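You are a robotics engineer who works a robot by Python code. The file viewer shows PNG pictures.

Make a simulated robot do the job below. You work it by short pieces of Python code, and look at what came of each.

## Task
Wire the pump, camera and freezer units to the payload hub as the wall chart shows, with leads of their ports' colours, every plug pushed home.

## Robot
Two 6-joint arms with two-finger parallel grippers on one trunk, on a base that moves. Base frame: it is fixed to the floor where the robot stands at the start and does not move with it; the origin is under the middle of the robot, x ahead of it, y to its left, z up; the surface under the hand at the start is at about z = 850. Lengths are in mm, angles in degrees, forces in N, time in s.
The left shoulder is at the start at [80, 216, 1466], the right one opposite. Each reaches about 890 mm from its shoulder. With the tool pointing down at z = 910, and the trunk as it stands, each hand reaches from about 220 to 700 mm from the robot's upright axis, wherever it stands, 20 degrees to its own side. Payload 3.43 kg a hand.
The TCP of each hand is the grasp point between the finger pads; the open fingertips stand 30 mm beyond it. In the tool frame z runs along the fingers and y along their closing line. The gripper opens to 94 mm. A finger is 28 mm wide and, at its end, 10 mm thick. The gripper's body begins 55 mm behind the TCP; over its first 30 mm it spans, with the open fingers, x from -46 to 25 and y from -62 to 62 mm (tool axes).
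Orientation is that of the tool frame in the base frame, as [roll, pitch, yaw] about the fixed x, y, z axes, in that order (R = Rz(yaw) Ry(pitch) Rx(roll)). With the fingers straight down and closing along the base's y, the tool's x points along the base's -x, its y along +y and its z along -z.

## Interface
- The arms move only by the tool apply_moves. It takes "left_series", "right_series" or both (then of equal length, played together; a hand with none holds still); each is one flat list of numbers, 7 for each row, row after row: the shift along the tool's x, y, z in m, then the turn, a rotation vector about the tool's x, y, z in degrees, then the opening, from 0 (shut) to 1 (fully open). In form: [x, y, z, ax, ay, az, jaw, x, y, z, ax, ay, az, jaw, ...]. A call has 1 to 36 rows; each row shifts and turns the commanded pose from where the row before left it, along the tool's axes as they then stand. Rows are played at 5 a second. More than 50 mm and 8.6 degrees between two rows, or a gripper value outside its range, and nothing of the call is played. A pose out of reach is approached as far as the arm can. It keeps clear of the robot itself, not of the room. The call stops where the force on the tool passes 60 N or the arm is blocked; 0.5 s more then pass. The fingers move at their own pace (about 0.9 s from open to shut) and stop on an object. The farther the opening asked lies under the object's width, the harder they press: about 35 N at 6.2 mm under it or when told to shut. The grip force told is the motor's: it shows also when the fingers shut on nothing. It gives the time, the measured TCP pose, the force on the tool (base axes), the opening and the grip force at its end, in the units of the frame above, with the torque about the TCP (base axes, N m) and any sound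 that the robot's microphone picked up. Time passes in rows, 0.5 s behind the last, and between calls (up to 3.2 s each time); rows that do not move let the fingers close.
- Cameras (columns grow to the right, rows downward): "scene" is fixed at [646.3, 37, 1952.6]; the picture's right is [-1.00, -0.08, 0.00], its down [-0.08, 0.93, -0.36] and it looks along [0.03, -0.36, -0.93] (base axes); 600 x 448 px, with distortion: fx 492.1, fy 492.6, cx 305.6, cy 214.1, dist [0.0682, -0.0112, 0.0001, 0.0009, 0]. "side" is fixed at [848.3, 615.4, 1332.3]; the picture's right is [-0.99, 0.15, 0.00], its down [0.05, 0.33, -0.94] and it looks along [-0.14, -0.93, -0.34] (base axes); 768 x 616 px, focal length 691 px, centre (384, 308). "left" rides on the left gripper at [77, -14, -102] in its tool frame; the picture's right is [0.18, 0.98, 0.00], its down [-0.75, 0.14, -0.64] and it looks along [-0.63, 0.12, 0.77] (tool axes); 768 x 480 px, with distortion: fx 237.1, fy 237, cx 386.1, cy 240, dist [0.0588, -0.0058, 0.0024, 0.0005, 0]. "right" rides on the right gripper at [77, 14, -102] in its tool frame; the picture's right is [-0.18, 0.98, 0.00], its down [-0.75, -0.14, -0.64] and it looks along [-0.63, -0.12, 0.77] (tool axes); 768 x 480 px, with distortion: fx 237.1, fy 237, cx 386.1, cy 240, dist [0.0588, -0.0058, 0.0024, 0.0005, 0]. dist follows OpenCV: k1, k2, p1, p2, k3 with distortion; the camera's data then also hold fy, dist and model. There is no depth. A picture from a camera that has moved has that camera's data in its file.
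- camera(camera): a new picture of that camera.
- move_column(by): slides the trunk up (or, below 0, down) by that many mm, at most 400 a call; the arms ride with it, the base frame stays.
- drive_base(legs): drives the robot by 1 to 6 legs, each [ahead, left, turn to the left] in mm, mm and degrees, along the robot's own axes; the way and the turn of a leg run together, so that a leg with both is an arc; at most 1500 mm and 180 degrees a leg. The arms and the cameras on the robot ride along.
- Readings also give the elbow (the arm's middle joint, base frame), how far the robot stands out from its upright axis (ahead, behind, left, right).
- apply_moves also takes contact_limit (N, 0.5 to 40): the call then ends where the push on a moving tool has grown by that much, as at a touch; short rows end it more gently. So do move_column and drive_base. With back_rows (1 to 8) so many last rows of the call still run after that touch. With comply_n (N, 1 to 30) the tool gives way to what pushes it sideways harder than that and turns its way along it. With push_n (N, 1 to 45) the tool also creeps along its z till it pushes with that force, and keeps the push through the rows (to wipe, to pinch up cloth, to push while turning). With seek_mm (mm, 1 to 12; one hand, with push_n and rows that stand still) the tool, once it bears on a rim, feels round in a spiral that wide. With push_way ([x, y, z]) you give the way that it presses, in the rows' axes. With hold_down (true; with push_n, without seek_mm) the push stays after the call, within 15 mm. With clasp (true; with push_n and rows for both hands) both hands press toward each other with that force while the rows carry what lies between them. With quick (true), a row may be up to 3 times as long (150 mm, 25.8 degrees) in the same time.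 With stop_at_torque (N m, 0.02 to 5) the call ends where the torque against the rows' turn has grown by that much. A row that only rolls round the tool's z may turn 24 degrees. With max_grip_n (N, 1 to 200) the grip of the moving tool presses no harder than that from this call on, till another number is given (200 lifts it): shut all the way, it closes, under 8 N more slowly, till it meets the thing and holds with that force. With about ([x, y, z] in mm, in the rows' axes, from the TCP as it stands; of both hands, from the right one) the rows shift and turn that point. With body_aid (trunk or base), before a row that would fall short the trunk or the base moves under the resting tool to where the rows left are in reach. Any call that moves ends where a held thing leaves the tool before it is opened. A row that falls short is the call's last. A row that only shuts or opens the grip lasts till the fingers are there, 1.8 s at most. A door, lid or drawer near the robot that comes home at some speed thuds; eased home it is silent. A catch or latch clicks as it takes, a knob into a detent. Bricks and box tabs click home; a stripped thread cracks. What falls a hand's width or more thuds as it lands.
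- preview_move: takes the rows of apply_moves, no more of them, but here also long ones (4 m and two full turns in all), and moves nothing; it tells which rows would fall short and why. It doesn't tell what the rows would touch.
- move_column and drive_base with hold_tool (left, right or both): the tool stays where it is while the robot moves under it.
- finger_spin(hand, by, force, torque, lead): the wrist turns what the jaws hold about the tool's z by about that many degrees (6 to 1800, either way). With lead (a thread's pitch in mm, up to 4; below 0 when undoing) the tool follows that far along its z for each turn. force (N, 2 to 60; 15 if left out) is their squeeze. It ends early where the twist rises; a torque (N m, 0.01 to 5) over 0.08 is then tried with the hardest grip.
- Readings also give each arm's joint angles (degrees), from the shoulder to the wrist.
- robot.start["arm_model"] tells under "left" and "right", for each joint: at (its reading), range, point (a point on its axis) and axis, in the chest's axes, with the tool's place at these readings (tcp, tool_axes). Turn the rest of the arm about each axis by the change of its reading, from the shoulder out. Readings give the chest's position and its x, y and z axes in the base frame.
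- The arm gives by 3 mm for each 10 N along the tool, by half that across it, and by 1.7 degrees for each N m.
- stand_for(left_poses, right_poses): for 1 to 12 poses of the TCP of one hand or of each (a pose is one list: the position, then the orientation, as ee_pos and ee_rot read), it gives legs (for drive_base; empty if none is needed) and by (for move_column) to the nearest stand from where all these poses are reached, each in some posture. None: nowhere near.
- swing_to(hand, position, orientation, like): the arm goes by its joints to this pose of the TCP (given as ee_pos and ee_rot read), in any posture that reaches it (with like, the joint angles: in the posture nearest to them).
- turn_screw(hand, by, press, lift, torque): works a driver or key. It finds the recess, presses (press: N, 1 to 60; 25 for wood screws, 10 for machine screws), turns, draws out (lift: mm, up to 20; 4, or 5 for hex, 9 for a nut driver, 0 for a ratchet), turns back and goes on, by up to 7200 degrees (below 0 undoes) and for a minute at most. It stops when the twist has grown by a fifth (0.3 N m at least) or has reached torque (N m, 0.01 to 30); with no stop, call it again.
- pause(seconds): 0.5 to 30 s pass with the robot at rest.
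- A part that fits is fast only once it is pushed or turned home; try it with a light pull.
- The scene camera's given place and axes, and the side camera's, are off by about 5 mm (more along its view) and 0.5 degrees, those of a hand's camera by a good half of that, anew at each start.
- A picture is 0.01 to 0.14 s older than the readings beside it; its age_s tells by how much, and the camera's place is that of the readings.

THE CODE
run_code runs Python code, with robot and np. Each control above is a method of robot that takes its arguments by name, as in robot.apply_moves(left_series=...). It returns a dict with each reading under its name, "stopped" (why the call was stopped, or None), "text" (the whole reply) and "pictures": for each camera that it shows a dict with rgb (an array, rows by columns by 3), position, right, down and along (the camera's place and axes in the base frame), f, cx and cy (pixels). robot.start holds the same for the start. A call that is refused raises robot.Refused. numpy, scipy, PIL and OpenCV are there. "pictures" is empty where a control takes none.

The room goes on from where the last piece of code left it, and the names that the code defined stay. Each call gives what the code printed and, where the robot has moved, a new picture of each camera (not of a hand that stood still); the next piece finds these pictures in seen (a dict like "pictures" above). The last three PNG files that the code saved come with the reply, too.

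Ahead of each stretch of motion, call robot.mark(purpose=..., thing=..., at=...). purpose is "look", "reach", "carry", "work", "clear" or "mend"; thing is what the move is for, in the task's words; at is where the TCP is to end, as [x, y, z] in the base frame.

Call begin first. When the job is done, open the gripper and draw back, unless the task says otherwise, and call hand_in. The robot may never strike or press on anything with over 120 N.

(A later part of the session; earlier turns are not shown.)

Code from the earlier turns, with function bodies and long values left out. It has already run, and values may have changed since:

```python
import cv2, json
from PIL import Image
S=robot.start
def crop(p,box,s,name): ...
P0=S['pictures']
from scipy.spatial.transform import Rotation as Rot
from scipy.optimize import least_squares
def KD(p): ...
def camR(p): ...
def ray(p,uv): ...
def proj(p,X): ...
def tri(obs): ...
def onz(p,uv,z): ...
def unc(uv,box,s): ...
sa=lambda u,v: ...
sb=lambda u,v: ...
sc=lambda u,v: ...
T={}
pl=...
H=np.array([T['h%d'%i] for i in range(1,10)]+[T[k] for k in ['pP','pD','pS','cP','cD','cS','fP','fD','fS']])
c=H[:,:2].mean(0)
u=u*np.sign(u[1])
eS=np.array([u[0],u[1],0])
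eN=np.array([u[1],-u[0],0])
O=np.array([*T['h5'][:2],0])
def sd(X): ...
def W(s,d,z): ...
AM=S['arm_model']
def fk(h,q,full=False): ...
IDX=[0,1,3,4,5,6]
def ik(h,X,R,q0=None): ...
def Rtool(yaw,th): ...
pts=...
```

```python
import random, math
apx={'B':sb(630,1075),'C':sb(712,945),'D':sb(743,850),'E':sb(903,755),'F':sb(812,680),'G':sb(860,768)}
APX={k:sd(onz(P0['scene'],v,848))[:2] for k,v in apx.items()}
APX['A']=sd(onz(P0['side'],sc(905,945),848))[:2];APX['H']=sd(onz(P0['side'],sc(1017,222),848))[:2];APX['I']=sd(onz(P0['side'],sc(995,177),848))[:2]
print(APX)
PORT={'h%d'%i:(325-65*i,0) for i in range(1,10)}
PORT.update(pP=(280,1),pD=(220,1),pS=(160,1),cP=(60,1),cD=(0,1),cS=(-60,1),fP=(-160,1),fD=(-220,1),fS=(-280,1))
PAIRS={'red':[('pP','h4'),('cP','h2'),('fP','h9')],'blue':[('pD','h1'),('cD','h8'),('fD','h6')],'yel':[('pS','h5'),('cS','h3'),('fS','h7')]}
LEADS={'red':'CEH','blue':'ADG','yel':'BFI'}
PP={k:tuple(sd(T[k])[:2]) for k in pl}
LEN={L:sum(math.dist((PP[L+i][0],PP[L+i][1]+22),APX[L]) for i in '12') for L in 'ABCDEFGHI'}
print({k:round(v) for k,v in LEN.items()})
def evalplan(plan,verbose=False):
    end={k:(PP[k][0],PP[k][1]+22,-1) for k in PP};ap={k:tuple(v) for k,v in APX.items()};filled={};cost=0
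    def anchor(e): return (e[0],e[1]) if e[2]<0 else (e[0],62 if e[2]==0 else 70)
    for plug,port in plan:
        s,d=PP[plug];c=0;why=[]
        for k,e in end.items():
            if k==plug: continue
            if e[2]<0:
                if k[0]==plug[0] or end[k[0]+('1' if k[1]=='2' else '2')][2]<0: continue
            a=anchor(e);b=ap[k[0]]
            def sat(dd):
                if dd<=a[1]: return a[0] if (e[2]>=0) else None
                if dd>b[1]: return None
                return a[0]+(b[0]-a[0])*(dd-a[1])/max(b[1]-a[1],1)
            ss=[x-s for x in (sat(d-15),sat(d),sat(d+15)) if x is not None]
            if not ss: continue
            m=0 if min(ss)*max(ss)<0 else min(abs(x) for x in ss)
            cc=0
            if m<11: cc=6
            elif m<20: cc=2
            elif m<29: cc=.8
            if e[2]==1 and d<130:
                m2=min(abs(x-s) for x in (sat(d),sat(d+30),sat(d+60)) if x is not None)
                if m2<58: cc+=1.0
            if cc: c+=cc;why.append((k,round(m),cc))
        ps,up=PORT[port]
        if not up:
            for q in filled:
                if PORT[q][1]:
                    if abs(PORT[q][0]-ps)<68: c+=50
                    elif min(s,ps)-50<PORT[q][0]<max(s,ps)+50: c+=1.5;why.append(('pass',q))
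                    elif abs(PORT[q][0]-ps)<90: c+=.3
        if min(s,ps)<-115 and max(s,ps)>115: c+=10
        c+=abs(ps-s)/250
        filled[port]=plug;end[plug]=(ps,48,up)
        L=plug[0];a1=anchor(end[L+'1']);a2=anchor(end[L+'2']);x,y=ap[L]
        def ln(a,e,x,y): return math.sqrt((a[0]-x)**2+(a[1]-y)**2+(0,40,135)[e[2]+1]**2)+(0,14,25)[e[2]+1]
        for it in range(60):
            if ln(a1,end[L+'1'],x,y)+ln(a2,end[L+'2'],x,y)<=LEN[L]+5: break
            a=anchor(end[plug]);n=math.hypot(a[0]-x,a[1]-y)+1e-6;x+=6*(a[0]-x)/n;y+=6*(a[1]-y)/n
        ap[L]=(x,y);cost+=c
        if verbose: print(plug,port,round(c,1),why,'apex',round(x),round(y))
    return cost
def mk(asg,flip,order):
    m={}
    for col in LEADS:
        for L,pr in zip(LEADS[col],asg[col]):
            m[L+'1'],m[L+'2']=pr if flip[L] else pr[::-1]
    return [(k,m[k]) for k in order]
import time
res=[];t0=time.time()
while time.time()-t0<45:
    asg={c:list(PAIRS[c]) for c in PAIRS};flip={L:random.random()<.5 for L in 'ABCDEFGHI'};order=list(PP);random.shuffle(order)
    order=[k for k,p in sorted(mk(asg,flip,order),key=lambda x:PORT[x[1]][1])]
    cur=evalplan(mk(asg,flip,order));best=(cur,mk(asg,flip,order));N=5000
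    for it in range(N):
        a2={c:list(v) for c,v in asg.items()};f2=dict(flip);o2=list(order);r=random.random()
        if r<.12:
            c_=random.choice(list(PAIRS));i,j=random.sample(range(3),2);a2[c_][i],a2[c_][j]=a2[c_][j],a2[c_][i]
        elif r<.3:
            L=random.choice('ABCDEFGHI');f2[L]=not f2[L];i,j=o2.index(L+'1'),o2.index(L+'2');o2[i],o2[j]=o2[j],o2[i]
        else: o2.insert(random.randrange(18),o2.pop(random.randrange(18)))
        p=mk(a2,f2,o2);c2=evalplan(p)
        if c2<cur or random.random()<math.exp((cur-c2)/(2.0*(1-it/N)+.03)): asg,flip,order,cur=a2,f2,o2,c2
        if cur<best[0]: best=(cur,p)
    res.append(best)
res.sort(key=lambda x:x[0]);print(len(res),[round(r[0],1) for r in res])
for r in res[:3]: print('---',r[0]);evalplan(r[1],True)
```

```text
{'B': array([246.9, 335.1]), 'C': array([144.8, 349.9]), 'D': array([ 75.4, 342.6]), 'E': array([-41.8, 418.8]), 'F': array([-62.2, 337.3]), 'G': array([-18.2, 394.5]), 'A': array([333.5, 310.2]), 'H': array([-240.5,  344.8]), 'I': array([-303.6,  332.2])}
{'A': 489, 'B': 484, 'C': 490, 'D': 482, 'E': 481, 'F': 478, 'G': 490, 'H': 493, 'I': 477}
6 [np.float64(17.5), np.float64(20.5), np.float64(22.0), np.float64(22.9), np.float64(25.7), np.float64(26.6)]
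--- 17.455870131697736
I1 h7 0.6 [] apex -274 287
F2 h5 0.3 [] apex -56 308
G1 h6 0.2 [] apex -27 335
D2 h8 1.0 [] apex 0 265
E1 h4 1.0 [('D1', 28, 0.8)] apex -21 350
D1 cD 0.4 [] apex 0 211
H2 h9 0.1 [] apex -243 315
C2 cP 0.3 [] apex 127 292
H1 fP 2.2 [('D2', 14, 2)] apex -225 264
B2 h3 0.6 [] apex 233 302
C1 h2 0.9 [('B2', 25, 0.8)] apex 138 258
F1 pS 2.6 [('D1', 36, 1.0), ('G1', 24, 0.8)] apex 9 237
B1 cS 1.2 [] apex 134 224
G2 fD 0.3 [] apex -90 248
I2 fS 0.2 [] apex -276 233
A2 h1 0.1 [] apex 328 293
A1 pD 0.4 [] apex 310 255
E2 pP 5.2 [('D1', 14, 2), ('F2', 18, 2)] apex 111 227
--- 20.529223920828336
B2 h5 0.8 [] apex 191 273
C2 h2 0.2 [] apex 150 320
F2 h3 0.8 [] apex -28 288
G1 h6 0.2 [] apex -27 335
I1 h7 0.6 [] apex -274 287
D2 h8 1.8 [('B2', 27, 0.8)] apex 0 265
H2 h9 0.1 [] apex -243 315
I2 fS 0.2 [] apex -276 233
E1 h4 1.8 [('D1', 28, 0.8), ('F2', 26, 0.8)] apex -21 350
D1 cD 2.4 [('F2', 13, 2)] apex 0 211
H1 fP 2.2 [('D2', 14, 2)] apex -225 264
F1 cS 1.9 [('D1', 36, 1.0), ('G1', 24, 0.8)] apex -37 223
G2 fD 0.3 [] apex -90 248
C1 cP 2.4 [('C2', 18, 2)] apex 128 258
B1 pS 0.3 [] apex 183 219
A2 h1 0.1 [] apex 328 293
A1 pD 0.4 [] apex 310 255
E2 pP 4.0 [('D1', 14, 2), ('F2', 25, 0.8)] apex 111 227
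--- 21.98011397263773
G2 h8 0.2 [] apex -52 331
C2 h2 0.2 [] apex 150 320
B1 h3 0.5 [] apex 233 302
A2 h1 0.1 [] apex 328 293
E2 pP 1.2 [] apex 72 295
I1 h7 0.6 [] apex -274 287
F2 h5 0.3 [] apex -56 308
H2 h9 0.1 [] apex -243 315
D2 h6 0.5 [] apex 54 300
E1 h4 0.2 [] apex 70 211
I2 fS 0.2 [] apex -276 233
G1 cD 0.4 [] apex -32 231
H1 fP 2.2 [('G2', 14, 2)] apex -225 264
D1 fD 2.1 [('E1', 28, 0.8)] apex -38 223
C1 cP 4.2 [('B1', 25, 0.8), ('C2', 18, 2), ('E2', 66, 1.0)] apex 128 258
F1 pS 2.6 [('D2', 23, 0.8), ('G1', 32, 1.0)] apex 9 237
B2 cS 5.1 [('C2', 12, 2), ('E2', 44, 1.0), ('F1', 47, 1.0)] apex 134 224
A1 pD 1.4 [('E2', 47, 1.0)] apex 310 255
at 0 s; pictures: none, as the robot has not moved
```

```python
import os
print(os.cpu_count())
APX={k:(float(v[0]),float(v[1])) for k,v in APX.items()};PP={k:(float(v[0]),float(v[1])) for k,v in PP.items()};LEN={k:float(v) for k,v in LEN.items()}
def anneal(asg,N,fixasg=True):
    flip={L:random.random()<.5 for L in 'ABCDEFGHI'};order=list(PP);random.shuffle(order)
    order=[k for k,p in sorted(mk(asg,flip,order),key=lambda x:PORT[x[1]][1])]
    cur=evalplan(mk(asg,flip,order));best=(cur,mk(asg,flip,order))
    for it in range(N):
        f2=dict(flip);o2=list(order);r=random.random()
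        if r<.2:
            L=random.choice('ABCDEFGHI');f2[L]=not f2[L];i,j=o2.index(L+'1'),o2.index(L+'2');o2[i],o2[j]=o2[j],o2[i]
        else: o2.insert(random.randrange(18),o2.pop(random.randrange(18)))
        p=mk(asg,f2,o2);c2=evalplan(p)
        if c2<cur or random.random()<math.exp((cur-c2)/(1.2*(1-it/N)+.03)): flip,order,cur=f2,o2,c2
        if cur<best[0]: best=(cur,p)
    return best
res=[];t0=time.time()
while time.time()-t0<100:
  for r_ in (0,1):
    for b_ in (0,1):
      for y_ in (0,1):
        R_,B_,Y_=PAIRS['red'],PAIRS['blue'],PAIRS['yel']
        asg={'red':[R_[r_],R_[1-r_],R_[2]],'blue':[B_[0],B_[1+b_],B_[2-b_]],'yel':[Y_[y_],Y_[1-y_],Y_[2]]}
        res.append(anneal(asg,4000)+((r_,b_,y_),))
res.sort(key=lambda x:x[0]);print(len(res),[(round(r[0],1),r[2]) for r in res])
for r in res[:4]: print('---',r[0]);evalplan(r[1],True)
```

```text
2
32 [(17.5, (1, 0, 1)), (17.5, (1, 0, 1)), (17.5, (1, 0, 1)), (17.5, (1, 0, 1)), (18.0, (1, 1, 1)), (18.0, (1, 1, 1)), (19.2, (1, 1, 1)), (20.2, (1, 1, 1)), (20.5, (1, 0, 0)), (21.7, (1, 0, 0)), (21.8, (1, 1, 0)), (22.1, (0, 1, 1)), (22.1, (0, 1, 1)), (22.6, (1, 0, 0)), (22.9, (1, 0, 0)), (23.2, (1, 1, 0)), (23.4, (0, 0, 1)), (23.4, (0, 0, 1)), (23.4, (0, 0, 1)), (23.4, (0, 0, 1)), (23.5, (0, 1, 0)), (23.9, (1, 1, 0)), (24.0, (0, 0, 0)), (24.4, (1, 1, 0)), (24.9, (0, 1, 1)), (24.9, (0, 1, 1)), (25.7, (0, 0, 0)), (25.9, (0, 0, 0)), (26.0, (0, 0, 0)), (26.6, (0, 1, 0)), (26.7, (0, 1, 0)), (27.4, (0, 1, 0))]
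--- 17.455870131697736
F2 h5 0.3 [] apex -56 308
I1 h7 0.6 [] apex -274 287
G1 h6 0.2 [] apex -27 335
D2 h8 1.0 [] apex 0 265
H2 h9 0.1 [] apex -243 315
E1 h4 1.0 [('D1', 28, 0.8)] apex -21 350
D1 cD 0.4 [] apex 0 211
C2 cP 0.3 [] apex 127 292
B2 h3 0.6 [] apex 233 302
C1 h2 0.9 [('B2', 25, 0.8)] apex 138 258
F1 pS 2.6 [('D1', 36, 1.0), ('G1', 24, 0.8)] apex 9 237
I2 fS 0.2 [] apex -276 233
B1 cS 1.2 [] apex 134 224
A2 h1 0.1 [] apex 328 293
A1 pD 0.4 [] apex 310 255
H1 fP 2.2 [('D2', 14, 2)] apex -225 264
G2 fD 0.3 [] apex -90 248
E2 pP 5.2 [('D1', 14, 2), ('F2', 18, 2)] apex 111 227
--- 17.455870131697736
F2 h5 0.3 [] apex -56 308
I1 h7 0.6 [] apex -274 287
G1 h6 0.2 [] apex -27 335
H2 h9 0.1 [] apex -243 315
D2 h8 1.0 [] apex 0 265
E1 h4 1.0 [('D1', 28, 0.8)] apex -21 350
D1 cD 0.4 [] apex 0 211
C2 cP 0.3 [] apex 127 292
B2 h3 0.6 [] apex 233 302
I2 fS 0.2 [] apex -276 233
C1 h2 0.9 [('B2', 25, 0.8)] apex 138 258
H1 fP 2.2 [('D2', 14, 2)] apex -225 264
F1 pS 2.6 [('D1', 36, 1.0), ('G1', 24, 0.8)] apex 9 237
B1 cS 1.2 [] apex 134 224
G2 fD 0.3 [] apex -90 248
A2 h1 0.1 [] apex 328 293
A1 pD 0.4 [] apex 310 255
E2 pP 5.2 [('D1', 14, 2), ('F2', 18, 2)] apex 111 227
--- 17.455870131697736
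I1 h7 0.6 [] apex -274 287
F2 h5 0.3 [] apex -56 308
G1 h6 0.2 [] apex -27 335
D2 h8 1.0 [] apex 0 265
E1 h4 1.0 [('D1', 28, 0.8)] apex -21 350
H1 fP 2.2 [('D2', 14, 2)] apex -225 293
D1 cD 0.4 [] apex 0 211
C2 cP 0.3 [] apex 127 292
B2 h3 0.6 [] apex 233 302
C1 h2 0.9 [('B2', 25, 0.8)] apex 138 258
H2 h9 0.1 [] apex -230 263
G2 fD 0.3 [] apex -90 248
F1 pS 2.6 [('D1', 36, 1.0), ('G1', 29, 0.8)] apex 9 237
I2 fS 0.2 [] apex -276 233
B1 cS 1.2 [] apex 134 224
A2 h1 0.1 [] apex 328 293
A1 pD 0.4 [] apex 310 255
E2 pP 5.2 [('D1', 14, 2), ('F2', 18, 2)] apex 111 227
--- 17.455870131697736
I1 h7 0.6 [] apex -274 287
F2 h5 0.3 [] apex -56 308
G1 h6 0.2 [] apex -27 335
D2 h8 1.0 [] apex 0 265
E1 h4 1.0 [('D1', 28, 0.8)] apex -21 350
H1 fP 2.2 [('D2', 14, 2)] apex -225 293
D1 cD 0.4 [] apex 0 211
C2 cP 0.3 [] apex 127 292
B2 h3 0.6 [] apex 233 302
C1 h2 0.9 [('B2', 25, 0.8)] apex 138 258
H2 h9 0.1 [] apex -230 263
F1 pS 2.6 [('D1', 36, 1.0), ('G1', 24, 0.8)] apex 9 237
B1 cS 1.2 [] apex 134 224
I2 fS 0.2 [] apex -276 233
A2 h1 0.1 [] apex 328 293
G2 fD 0.3 [] apex -90 248
A1 pD 0.4 [] apex 310 255
E2 pP 5.2 [('D1', 14, 2), ('F2', 18, 2)] apex 111 227
at 0 s; pictures: none, as the robot has not moved
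```

```python
for uv in [(520,172),(620,85),(725,2)]: print('blue table edge',sd(onz(P0['left'],uv,848)))
YAW=np.degrees(np.arctan2(eN[1],eN[0]))
tg=W(-10,765,0)
leg=Rot.from_euler('z',-YAW/2,degrees=True).apply(tg)
print(tg,leg)
at=tg+Rot.from_euler('z',YAW,degrees=True).apply(S['right_ee_pos'])
robot.mark(purpose='reach',thing='leads in front of the payload hub',at=[float(x) for x in at])
r=robot.drive_base(legs=[[float(leg[0]),float(leg[1]),float(YAW)]])
print(r['text'])
LOG=[('start',S,P0)]
```

```text
blue table edge [366.2 429.1 848. ]
blue table edge [368.6 522.7 848. ]
blue table edge [375.3 583.4 848. ]
[ 78.9 -15.3   0. ] [80.4  0.7  0. ]
time: 1.8
left_ee_pos: [585.8, -174.0, 1001.0]
left_ee_rot: [-180.0, 0.1, 157.1]
left_force: [-0.5, 0.2, -0.3]
left_moment: [0.0, 0.04, 0.0]
left_finger_gap: 94.1
left_finger_force: 0.0
left_joint angles: [-20.1, 21.1, 0.0, 87.1, 0.0, -108.3, 20.1]
left_elbow: [358.4, 41.3, 1139.9]
right_ee_pos: [334.9, -479.9, 1000.2]
right_ee_rot: [-179.9, 0.0, 157.0]
right_force: [-0.4, -0.1, -0.2]
right_moment: [0.0, -0.01, 0.02]
right_finger_gap: 93.9
right_finger_force: 0.0
right_joint angles: [18.6, 2.6, 0.0, 112.3, 0.0, -114.9, -18.6]
right_elbow: [108.6, -278.7, 1104.9]
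trunk travel left (down, up): [-797.0, 43.0]
robot x, y, heading: [78.5, -13.9, -23.0]
stands out: [577.0, 410.0, 345.0, 391.0]
chest position: [78.3, -12.5, 1464.9]
chest axes: [[0.9208, -0.39, 0.0011], [0.39, 0.9208, -0.0009], [-0.0006, 0.0013, 1.0]]
at 2 s; pictures: scene, right, left, side
```

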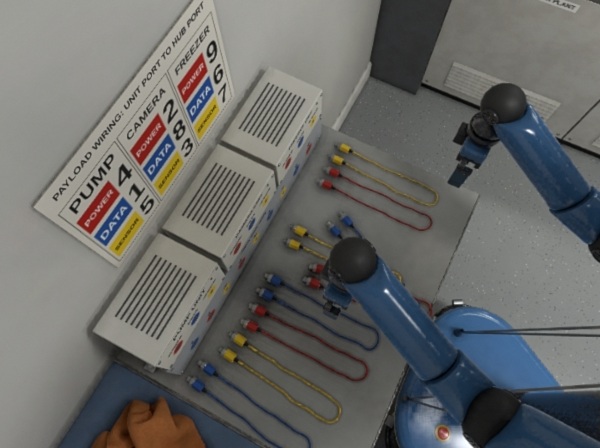

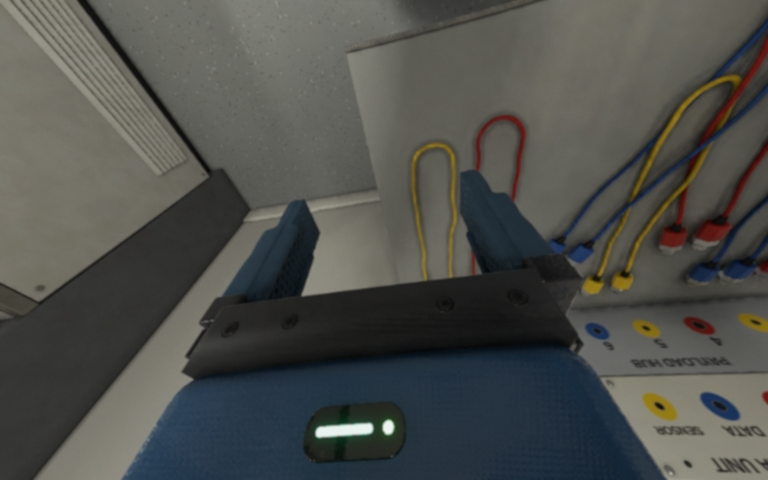

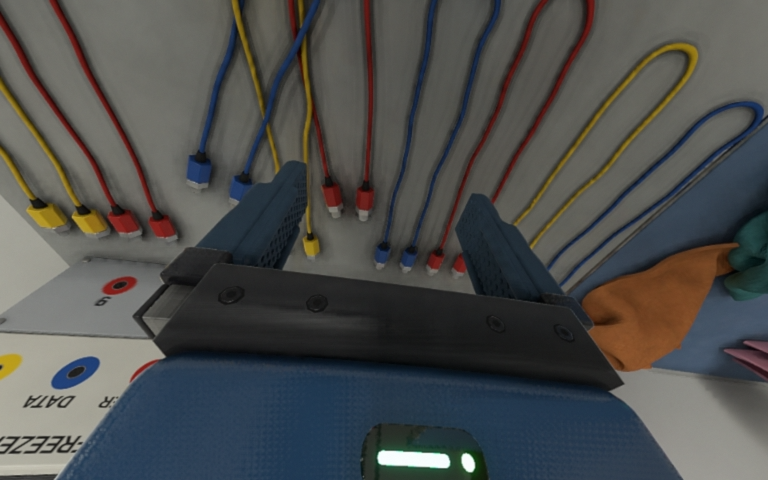

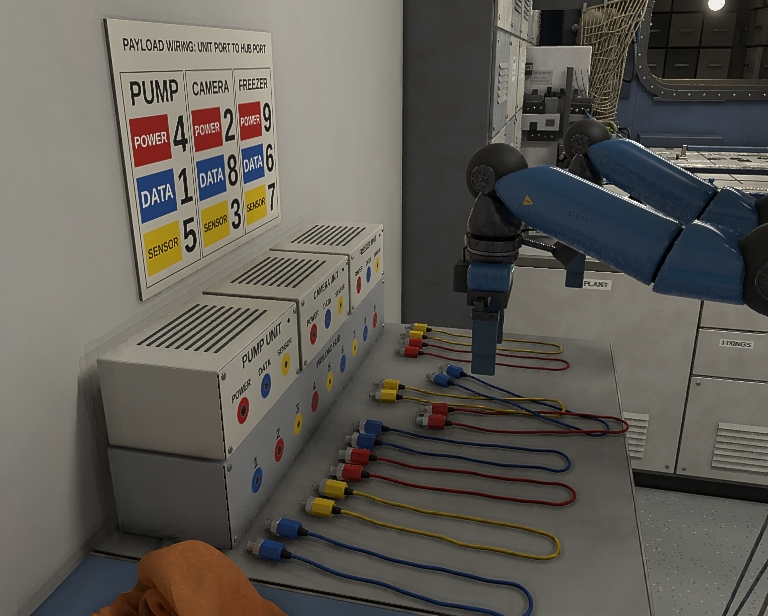

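```python
from scipy.spatial.transform import Slerp
LAST=r
LOG.append(('drive',r,dict(seen)))
def pose(h,r=None):
    r=r or LAST
    return np.array(r[h+'_ee_pos'],float),Rot.from_euler('xyz',r[h+'_ee_rot'],degrees=True).as_matrix()
JAW={'left':1.0,'right':1.0}
def dense(pts,blend):
    pts=[np.array(p,float) for p in pts];out=[pts[0]]
    for i in range(1,len(pts)-1):
        a,b,c=pts[i-1:i+2];la,lc=np.linalg.norm(a-b),np.linalg.norm(c-b)
        ra,rc=min(blend,la*.5),min(blend,lc*.5)
        p0=b+(a-b)*ra/max(la,1e-9);p1=b+(c-b)*rc/max(lc,1e-9)
        for t in np.linspace(0,1,12): out.append((1-t)**2*p0+2*t*(1-t)*b+t*t*p1)
    out.append(pts[-1]);return np.array(out)
def path(h,wps,R1=None,jaw=None,step=30,n=None,blend=25,turn=(0,1),jawspan=(0,1),start=None,ease=True):
    p0,R0=start or pose(h);R1=R0 if R1 is None else R1
    D=dense([p0]+list(wps),blend);cl=np.r_[0,np.cumsum(np.linalg.norm(np.diff(D,axis=0),axis=1))];L=cl[-1]
    ang=np.degrees(Rot.from_matrix(R0.T@R1).magnitude());k=1.25 if ease else 1
    if n is None: n=int(max(1,np.ceil(k*L/step),np.ceil(k*ang/7/(turn[1]-turn[0]))))
    t=np.arange(1,n+1)/n
    if ease: t=.5*t+.5*t*t*(3-2*t)
    sl=Slerp([0,1],Rot.from_matrix([R0,R1]));j0=JAW[h];j1=j0 if jaw is None else jaw
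    fr=lambda x,sp:float(np.clip((x-sp[0])/(sp[1]-sp[0]),0,1))
    return [(np.array([np.interp(x*L,cl,D[:,i]) for i in range(3)]),sl(fr(x,turn)).as_matrix(),j0+(j1-j0)*fr(x,jawspan)) for x in t]
def rows(h,ps):
    p,R=pose(h);out=[]
    for q,Q,j in ps:
        out+=list(R.T@(q-p)/1000)+list(Rot.from_matrix(R.T@Q).as_rotvec(degrees=True))+[j];p,R=q,Q
    return [float(x) for x in out]
def show(r,hs=('left','right')):
    print('t',r['time'],'stopped:',r['stopped'])
    for h in hs:
        p,R=pose(h,r);F=np.array(r[h+'_force']);e=Rot.from_matrix(R@Rtool(YAW,30).T).as_rotvec(degrees=True)
        print(' ',h,'sdz',sd(p),'rot(s,n,z)',np.array([e@eS,e@eN,e[2]]),'F(s,n,z)',np.array([F@eS,F@eN,F[2]]),'gap',r[h+'_finger_gap'],'grip',r[h+'_finger_force'])
    ex=[l for l in r['text'].split('\n') if not l.startswith(('time','left_','right_','trunk','robot x','stands','chest'))]
    if ex: print('  ',ex)
def go(left=None,right=None,**kw):
    global LAST
    a={}
    if left: a['left_series']=rows('left',left);JAW['left']=left[-1][2]
    if right: a['right_series']=rows('right',right);JAW['right']=right[-1][2]
    LAST=robot.apply_moves(**a,**kw);show(LAST,[h for h,x in (('left',left),('right',right)) if x]);return LAST
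def mark(p,t,at): robot.mark(purpose=p,thing=t,at=[float(x) for x in at])
R30=Rtool(YAW,30)
pr=path('right',[W(-282,135,965)],R30,.34,n=8);pL=path('left',[W(150,170,985)],R30,.34,n=8)
print(robot.preview_move(left_series=rows('left',pL),right_series=rows('right',pr))['text'])
mark('reach','yellow lead for the freezer',pr[-1][0])
go(left=pL,right=pr)
LAST=robot.move_column(by=-170,hold_tool='both');show(LAST);print(LAST['text'])
```

```text
every row is in reach
t 4.0 stopped: None
  left sdz [149.9 169.3 983.8] rot(s,n,z) [ 0.3  0.3 -0.2] F(s,n,z) [-0.4  0.4  0.5] gap 32.1 grip 0.0
  right sdz [-282.1  132.5  965.5] rot(s,n,z) [ 0.1  0.3 -0.1] F(s,n,z) [-0.8 -0.8  0.6] gap 31.8 grip 0.1
   ["left joints allow a turn about the tool's z of: [180.0, -160.0]", "right joints allow a turn about the tool's z of: [180.0, -160.0]"]
t 7.1 stopped: None
  left sdz [149.7 168.8 984.2] rot(s,n,z) [ 0.4  0.3 -0.2] F(s,n,z) [ 0.7 -0.8  0.3] gap 32.1 grip 0.0
  right sdz [-282.3  132.   965.7] rot(s,n,z) [ 0.1  0.3 -0.1] F(s,n,z) [ 0.3 -0.4 -0.4] gap 31.8 grip 0.2
time: 7.1
left_ee_pos: [690.3, -100.0, 984.2]
left_ee_rot: [179.7, 29.6, 156.8]
left_force: [-0.5, 1.0, 0.3]
left_moment: [0.01, 0.0, -0.02]
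left_finger_gap: 32.1
left_finger_force: 0.0
left_joint angles: [-7.7, 20.8, 0.0, 112.9, -4.1, -104.3, 5.5]
left_elbow: [377.5, 70.1, 966.5]
right_ee_pos: [556.2, -512.3, 965.7]
right_ee_rot: [179.7, 29.9, 156.9]
right_force: [-0.3, 0.4, -0.4]
right_moment: [0.0, 0.0, 0.01]
right_finger_gap: 31.8
right_finger_force: 0.2
right_joint angles: [7.2, 23.7, 0.0, 103.9, 3.8, -97.9, -5.5]
right_elbow: [224.9, -333.5, 979.0]
trunk travel left (down, up): [-627.0, 213.0]
robot x, y, heading: [78.7, -14.1, -22.9]
stands out: [660.0, 410.0, 345.0, 369.0]
chest position: [78.9, -15.5, 1295.6]
chest axes: [[0.921, -0.3895, -0.0003], [0.3895, 0.921, 0.0], [0.0003, -0.0002, 1.0]]
at 7 s; pictures: scene, right, left, side
```

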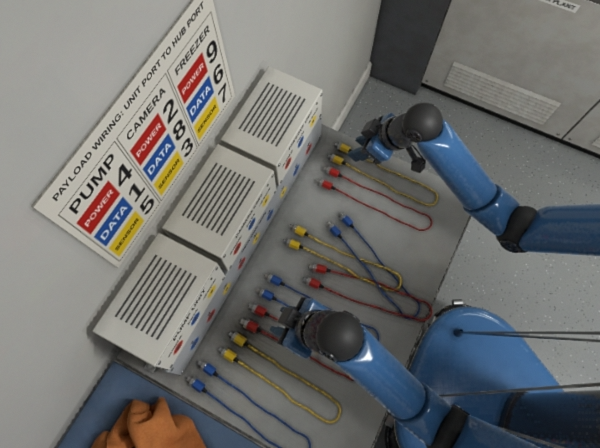

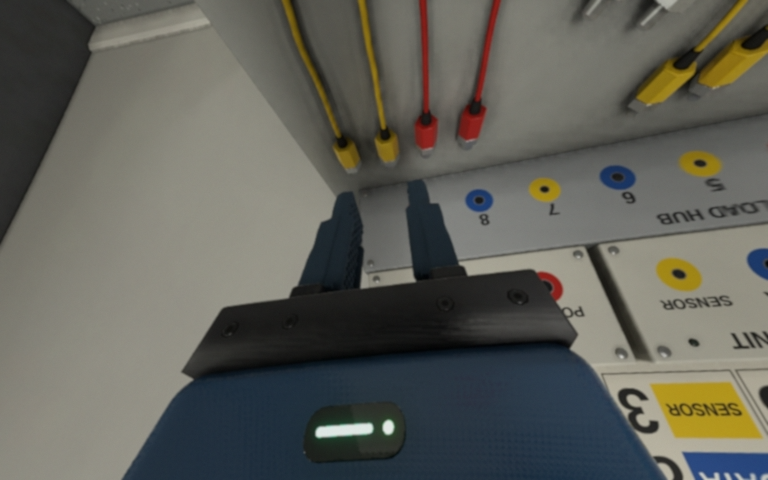

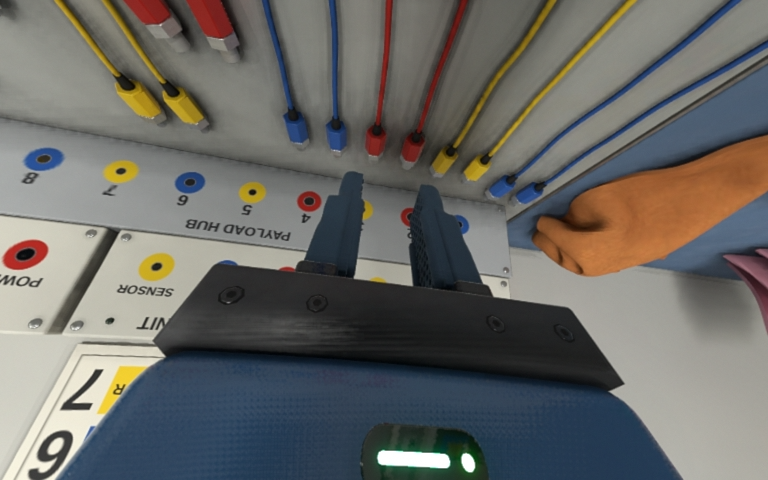

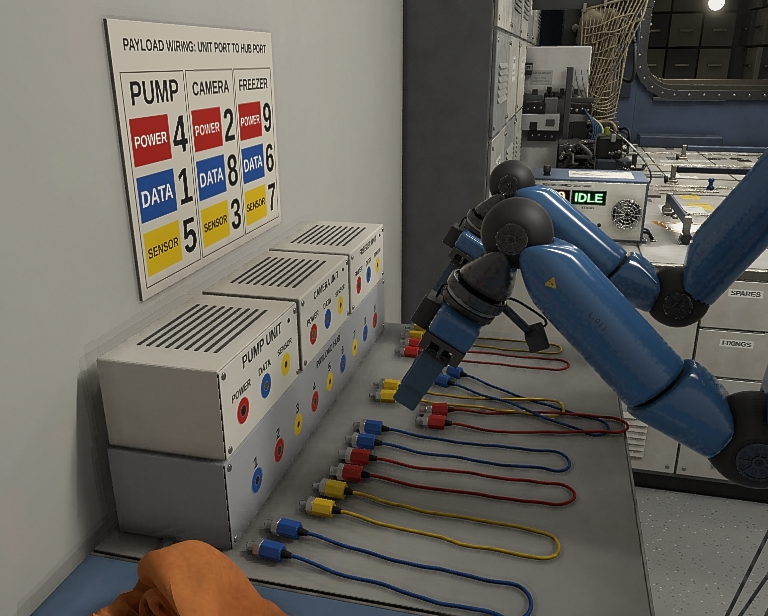

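```python
LOG.append(('hover',LAST,dict(seen)))
def Wv(s,d,z):
    s,d,z=np.broadcast_arrays(np.asarray(s,float),np.asarray(d,float),np.asarray(z,float))
    return O+s[...,None]*eS-d[...,None]*eN+z[...,None]*np.array([0,0,1.])
def fproj(p,X):
    K,d=KD(p);Xc=(np.asarray(X,float)-p['position'])@camR(p).T;z=np.maximum(Xc[...,2],1e-3)
    x=Xc[...,0]/z;y=Xc[...,1]/z;r2=x*x+y*y;k=1+d[0]*r2+d[1]*r2*r2
    xd=x*k+2*d[2]*x*y+d[3]*(r2+2*x*x);yd=y*k+d[2]*(r2+2*y*y)+2*d[3]*x*y
    bad=(r2>5.5)|(Xc[...,2]<1)
    return np.stack([np.where(bad,-1e4,K[0,0]*xd+K[0,2]),np.where(bad,-1e4,K[1,1]*yd+K[1,2])],-1)
def samp(p,X,interp=cv2.INTER_CUBIC):
    uv=fproj(p,X).astype(np.float32);return cv2.remap(p['rgb'],uv[...,0],uv[...,1],interp)
def face(p,s0=335,s1=-335,z0=1060,z1=835,k=2,d=0):
    s,z=np.meshgrid(np.arange(s0,s1,-1/k),np.arange(z0,z1,-1/k));return samp(p,Wv(s,d,z))
def top(p,s0=360,s1=-360,d0=-10,d1=220,k=2,z=855):
    s,d=np.meshgrid(np.arange(s0,s1,-1/k),np.arange(d0,d1,1/k));return samp(p,Wv(s,d,z))
def sv(a,n): Image.fromarray(a).save(n)
sv(np.vstack([face(seen[c]) for c in ('left','right','side')]),'a.png')
sv(np.vstack([top(seen[c]) for c in ('left','right')]+[top(P0['scene'])]),'b.png')
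crop(seen['right'],(540,0,768,200),5,'c.png')
```

```text
at 7 s; pictures: a.png, b.png, c.png
```

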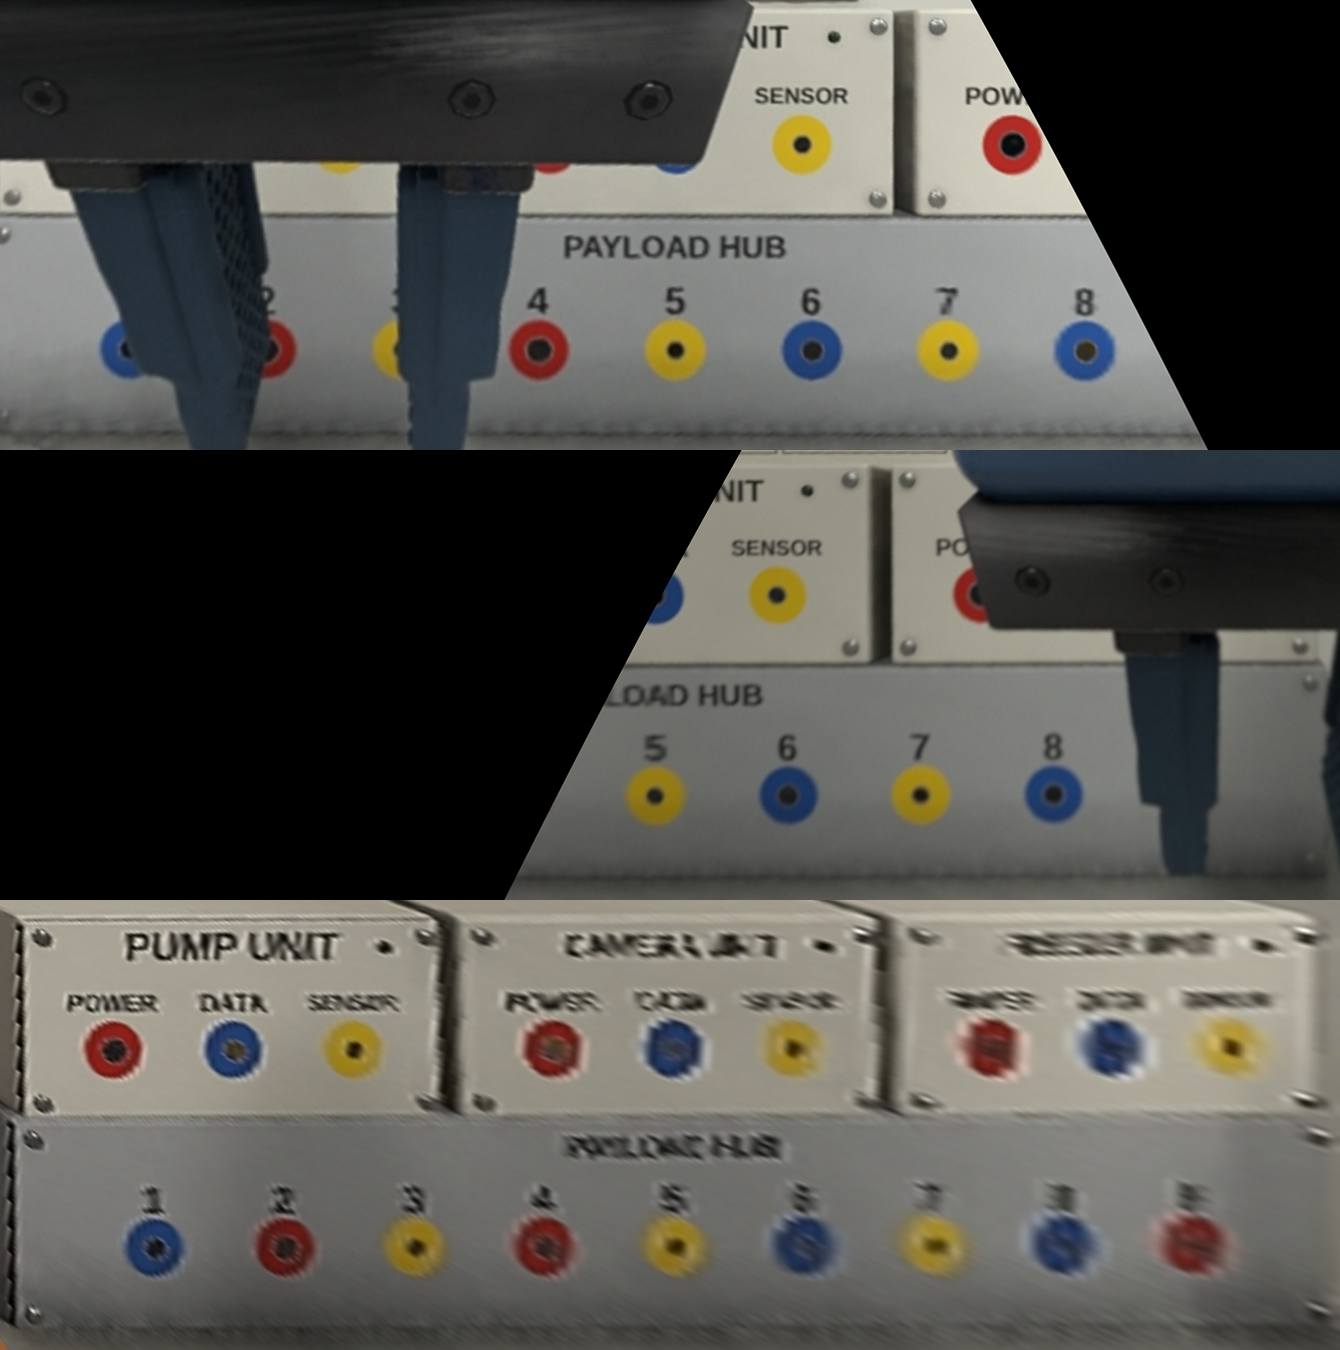

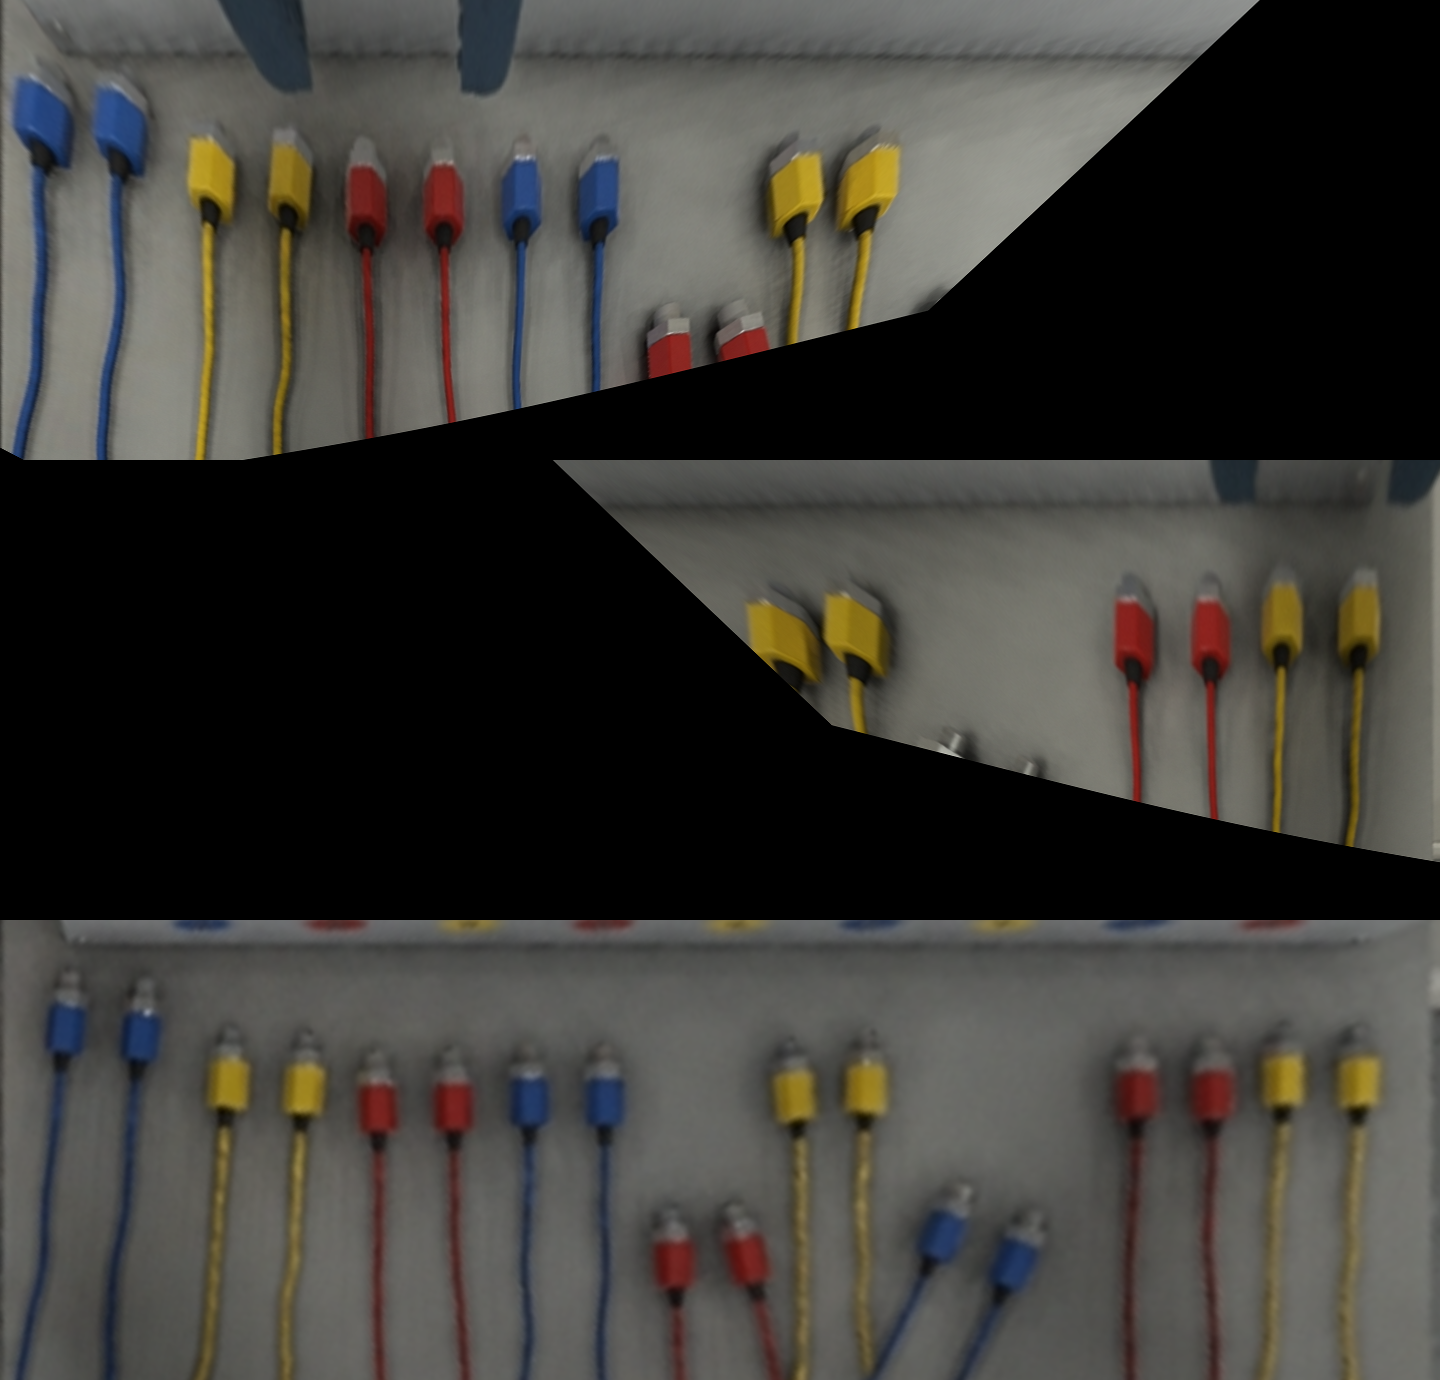

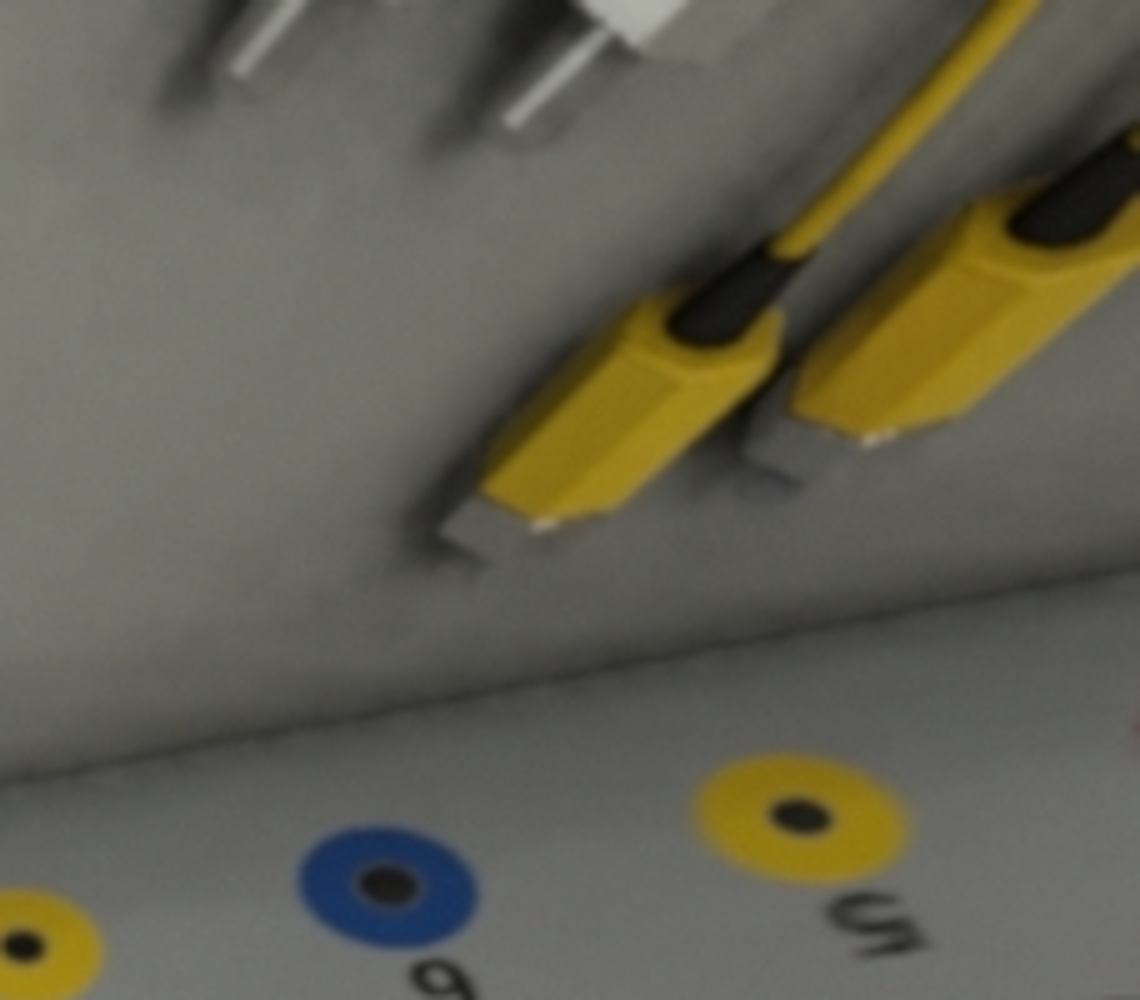

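```python
COL={'h1':'b','h2':'r','h3':'y','h4':'r','h5':'y','h6':'b','h7':'y','h8':'b','h9':'r'}
for u_ in 'pcf': COL.update({u_+'P':'r',u_+'D':'b',u_+'S':'y'})
def chroma(a,c):
    a=a.astype(np.float32);r,g,b=a[...,0],a[...,1],a[...,2]
    return {'r':r-(g+b)/2,'b':b-(r+g)/2,'y':(r+g)/2-b}[c]
ZH,DZ=887.6,98.
def portW(k): return W(PORT[k][0],0,ZH+DZ*PORT[k][1])
from scipy.ndimage import map_coordinates
def findport(p,k,rng=16,minfrac=.8):
    c0=sd(portW(k));uv=fproj(p,portW(k));hh,ww=p['rgb'].shape[:2]
    if not(0<uv[0]<ww and 0<uv[1]<hh): return None
    kk=4;half=rng+20;g=np.arange(-half,half,1/kk);s,z=np.meshgrid(g+c0[0],g+c0[2])
    a=samp(p,Wv(s,0,z));ch=chroma(a,COL[k]);ch[a.sum(-1)==0]=0
    yy,xx=np.mgrid[-72:73,-72:73]/kk;rr=np.hypot(xx,yy);t=((rr>7.5)&(rr<13)).astype(np.float32);t=t/t.sum();t2=((rr>15.5)&(rr<18)).astype(np.float32);t=t-t2/t2.sum()
    m=cv2.matchTemplate(ch,t.astype(np.float32),cv2.TM_CCORR);iy,ix=np.unravel_index(m.argmax(),m.shape)
    if m.max()<22: return None
    cx,cy=ix+72.,iy+72.;hi=np.percentile(ch[int(cy)-72:int(cy)+73,int(cx)-72:int(cx)+73][(rr>8)&(rr<12)],70)
    for it in range(2):
        E=[];R_=np.arange(9,18.5,.1)
        for an in np.linspace(0,2*np.pi,72,endpoint=False):
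            pr=map_coordinates(ch,[cy+kk*R_*np.sin(an),cx+kk*R_*np.cos(an)],order=1)
            i_,o_=pr[:15].mean(),pr[-10:].mean()
            if i_<.72*hi or abs(o_)>.3*hi+8: continue
            rad=9+.1*np.clip((pr-o_)/(i_-o_),0,1).sum();E.append((cx+kk*rad*np.cos(an),cy+kk*rad*np.sin(an)))
        if len(E)<72*minfrac: return None
        E=np.array(E);f=least_squares(lambda v:np.hypot(E[:,0]-v[0],E[:,1]-v[1])/kk-v[2],[cx,cy,14.],loss='soft_l1',f_scale=.2);cx,cy=f.x[:2]
    ds,dz=cx/kk-half,cy/kk-half
    return fproj(p,W(c0[0]+ds,0,c0[2]+dz)),(ds,dz,f.x[2],np.std(f.fun),len(E))
OBS=[]
for nm,r_,ps in LOG:
    for c_,p in ps.items():
        if c_ in('scene','side') and nm!='start': continue
        o={}
        for k in PORT:
            if c_=='scene': o[k]=np.array(sb(*pts_[k][1])) if 0 else None;continue
            f=findport(p,k)
            if f and f[1][3]<.7: o[k]=f[0];print(nm,c_,k,np.round(f[1],2).tolist())
        OBS.append([nm,c_,p,r_,o])
```

```text
start left h5 [-4.29, 0.91, 14.34, 0.07, 72.0]
start left cP [-2.74, 3.89, 14.4, 0.04, 72.0]
start side h1 [-2.01, -1.23, 14.15, 0.24, 72.0]
start side h2 [-2.08, -0.89, 14.22, 0.39, 62.0]
start side h3 [-2.1, -0.86, 14.01, 0.26, 72.0]
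start side h5 [-2.02, -0.47, 14.1, 0.36, 69.0]
start side h6 [-1.59, 0.0, 14.03, 0.48, 62.0]
start side h7 [-1.39, -0.0, 14.07, 0.41, 66.0]
start side pP [-1.55, -0.48, 14.11, 0.24, 72.0]
start side pD [-1.47, -0.29, 13.95, 0.19, 70.0]
start side pS [-1.34, -0.12, 13.9, 0.19, 72.0]
start side cP [-0.89, 0.37, 14.06, 0.49, 59.0]
start side cS [-1.1, 0.42, 13.91, 0.35, 64.0]
drive right h4 [4.11, 0.06, 14.22, 0.19, 72.0]
drive right h5 [3.34, 0.37, 13.93, 0.08, 72.0]
drive right h6 [2.76, 0.21, 13.99, 0.13, 72.0]
drive right cD [3.53, 1.15, 13.91, 0.06, 72.0]
drive right cS [3.04, 1.27, 13.87, 0.04, 72.0]
drive left h9 [-10.25, -2.89, 14.74, 0.11, 72.0]
drive left fD [-8.19, 1.51, 14.57, 0.05, 72.0]
hover right h5 [7.35, -0.25, 14.22, 0.05, 72.0]
hover right h6 [5.89, -0.02, 14.23, 0.08, 72.0]
hover right h7 [4.75, 0.27, 14.17, 0.08, 72.0]
hover right h8 [3.33, 0.46, 14.13, 0.08, 72.0]
hover right cS [6.39, 2.02, 14.13, 0.05, 72.0]
hover left h4 [0.84, -2.32, 14.76, 0.06, 72.0]
hover left h5 [-2.47, -2.38, 14.64, 0.06, 72.0]
hover left h6 [-5.82, -2.49, 14.7, 0.06, 72.0]
hover left h7 [-8.88, -2.61, 14.65, 0.08, 72.0]
hover left h8 [-12.32, -2.8, 14.72, 0.09, 72.0]
hover left cS [-5.78, 2.34, 14.63, 0.04, 72.0]
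hover left fP [-10.99, 2.17, 14.76, 0.06, 72.0]
at 7 s; pictures: none, as the robot has not moved
```

```python
def cropa(p,box,s,gam=.6):
    a=(255*(p['rgb'][box[1]:box[3],box[0]:box[2]]/255.)**gam).astype(np.uint8)
    return cv2.resize(a,None,fx=s,fy=s,interpolation=cv2.INTER_CUBIC)
sv(np.vstack([cropa(seen['left'],(280,160,500,300),6),cropa(LOG[1][2]['left'],(280,150,500,250),6)]),'a.png')
sv(np.vstack([cropa(seen['right'],(270,160,490,300),6),cropa(LOG[1][2]['right'],(270,160,490,260),6)]),'b.png')
sv(np.vstack([cropa(seen['left'],(140,250,640,400),3,.45),cropa(seen['right'],(140,250,640,400),3,.45)]),'c.png')
```

```text
at 7 s; pictures: a.png, b.png, c.png
```

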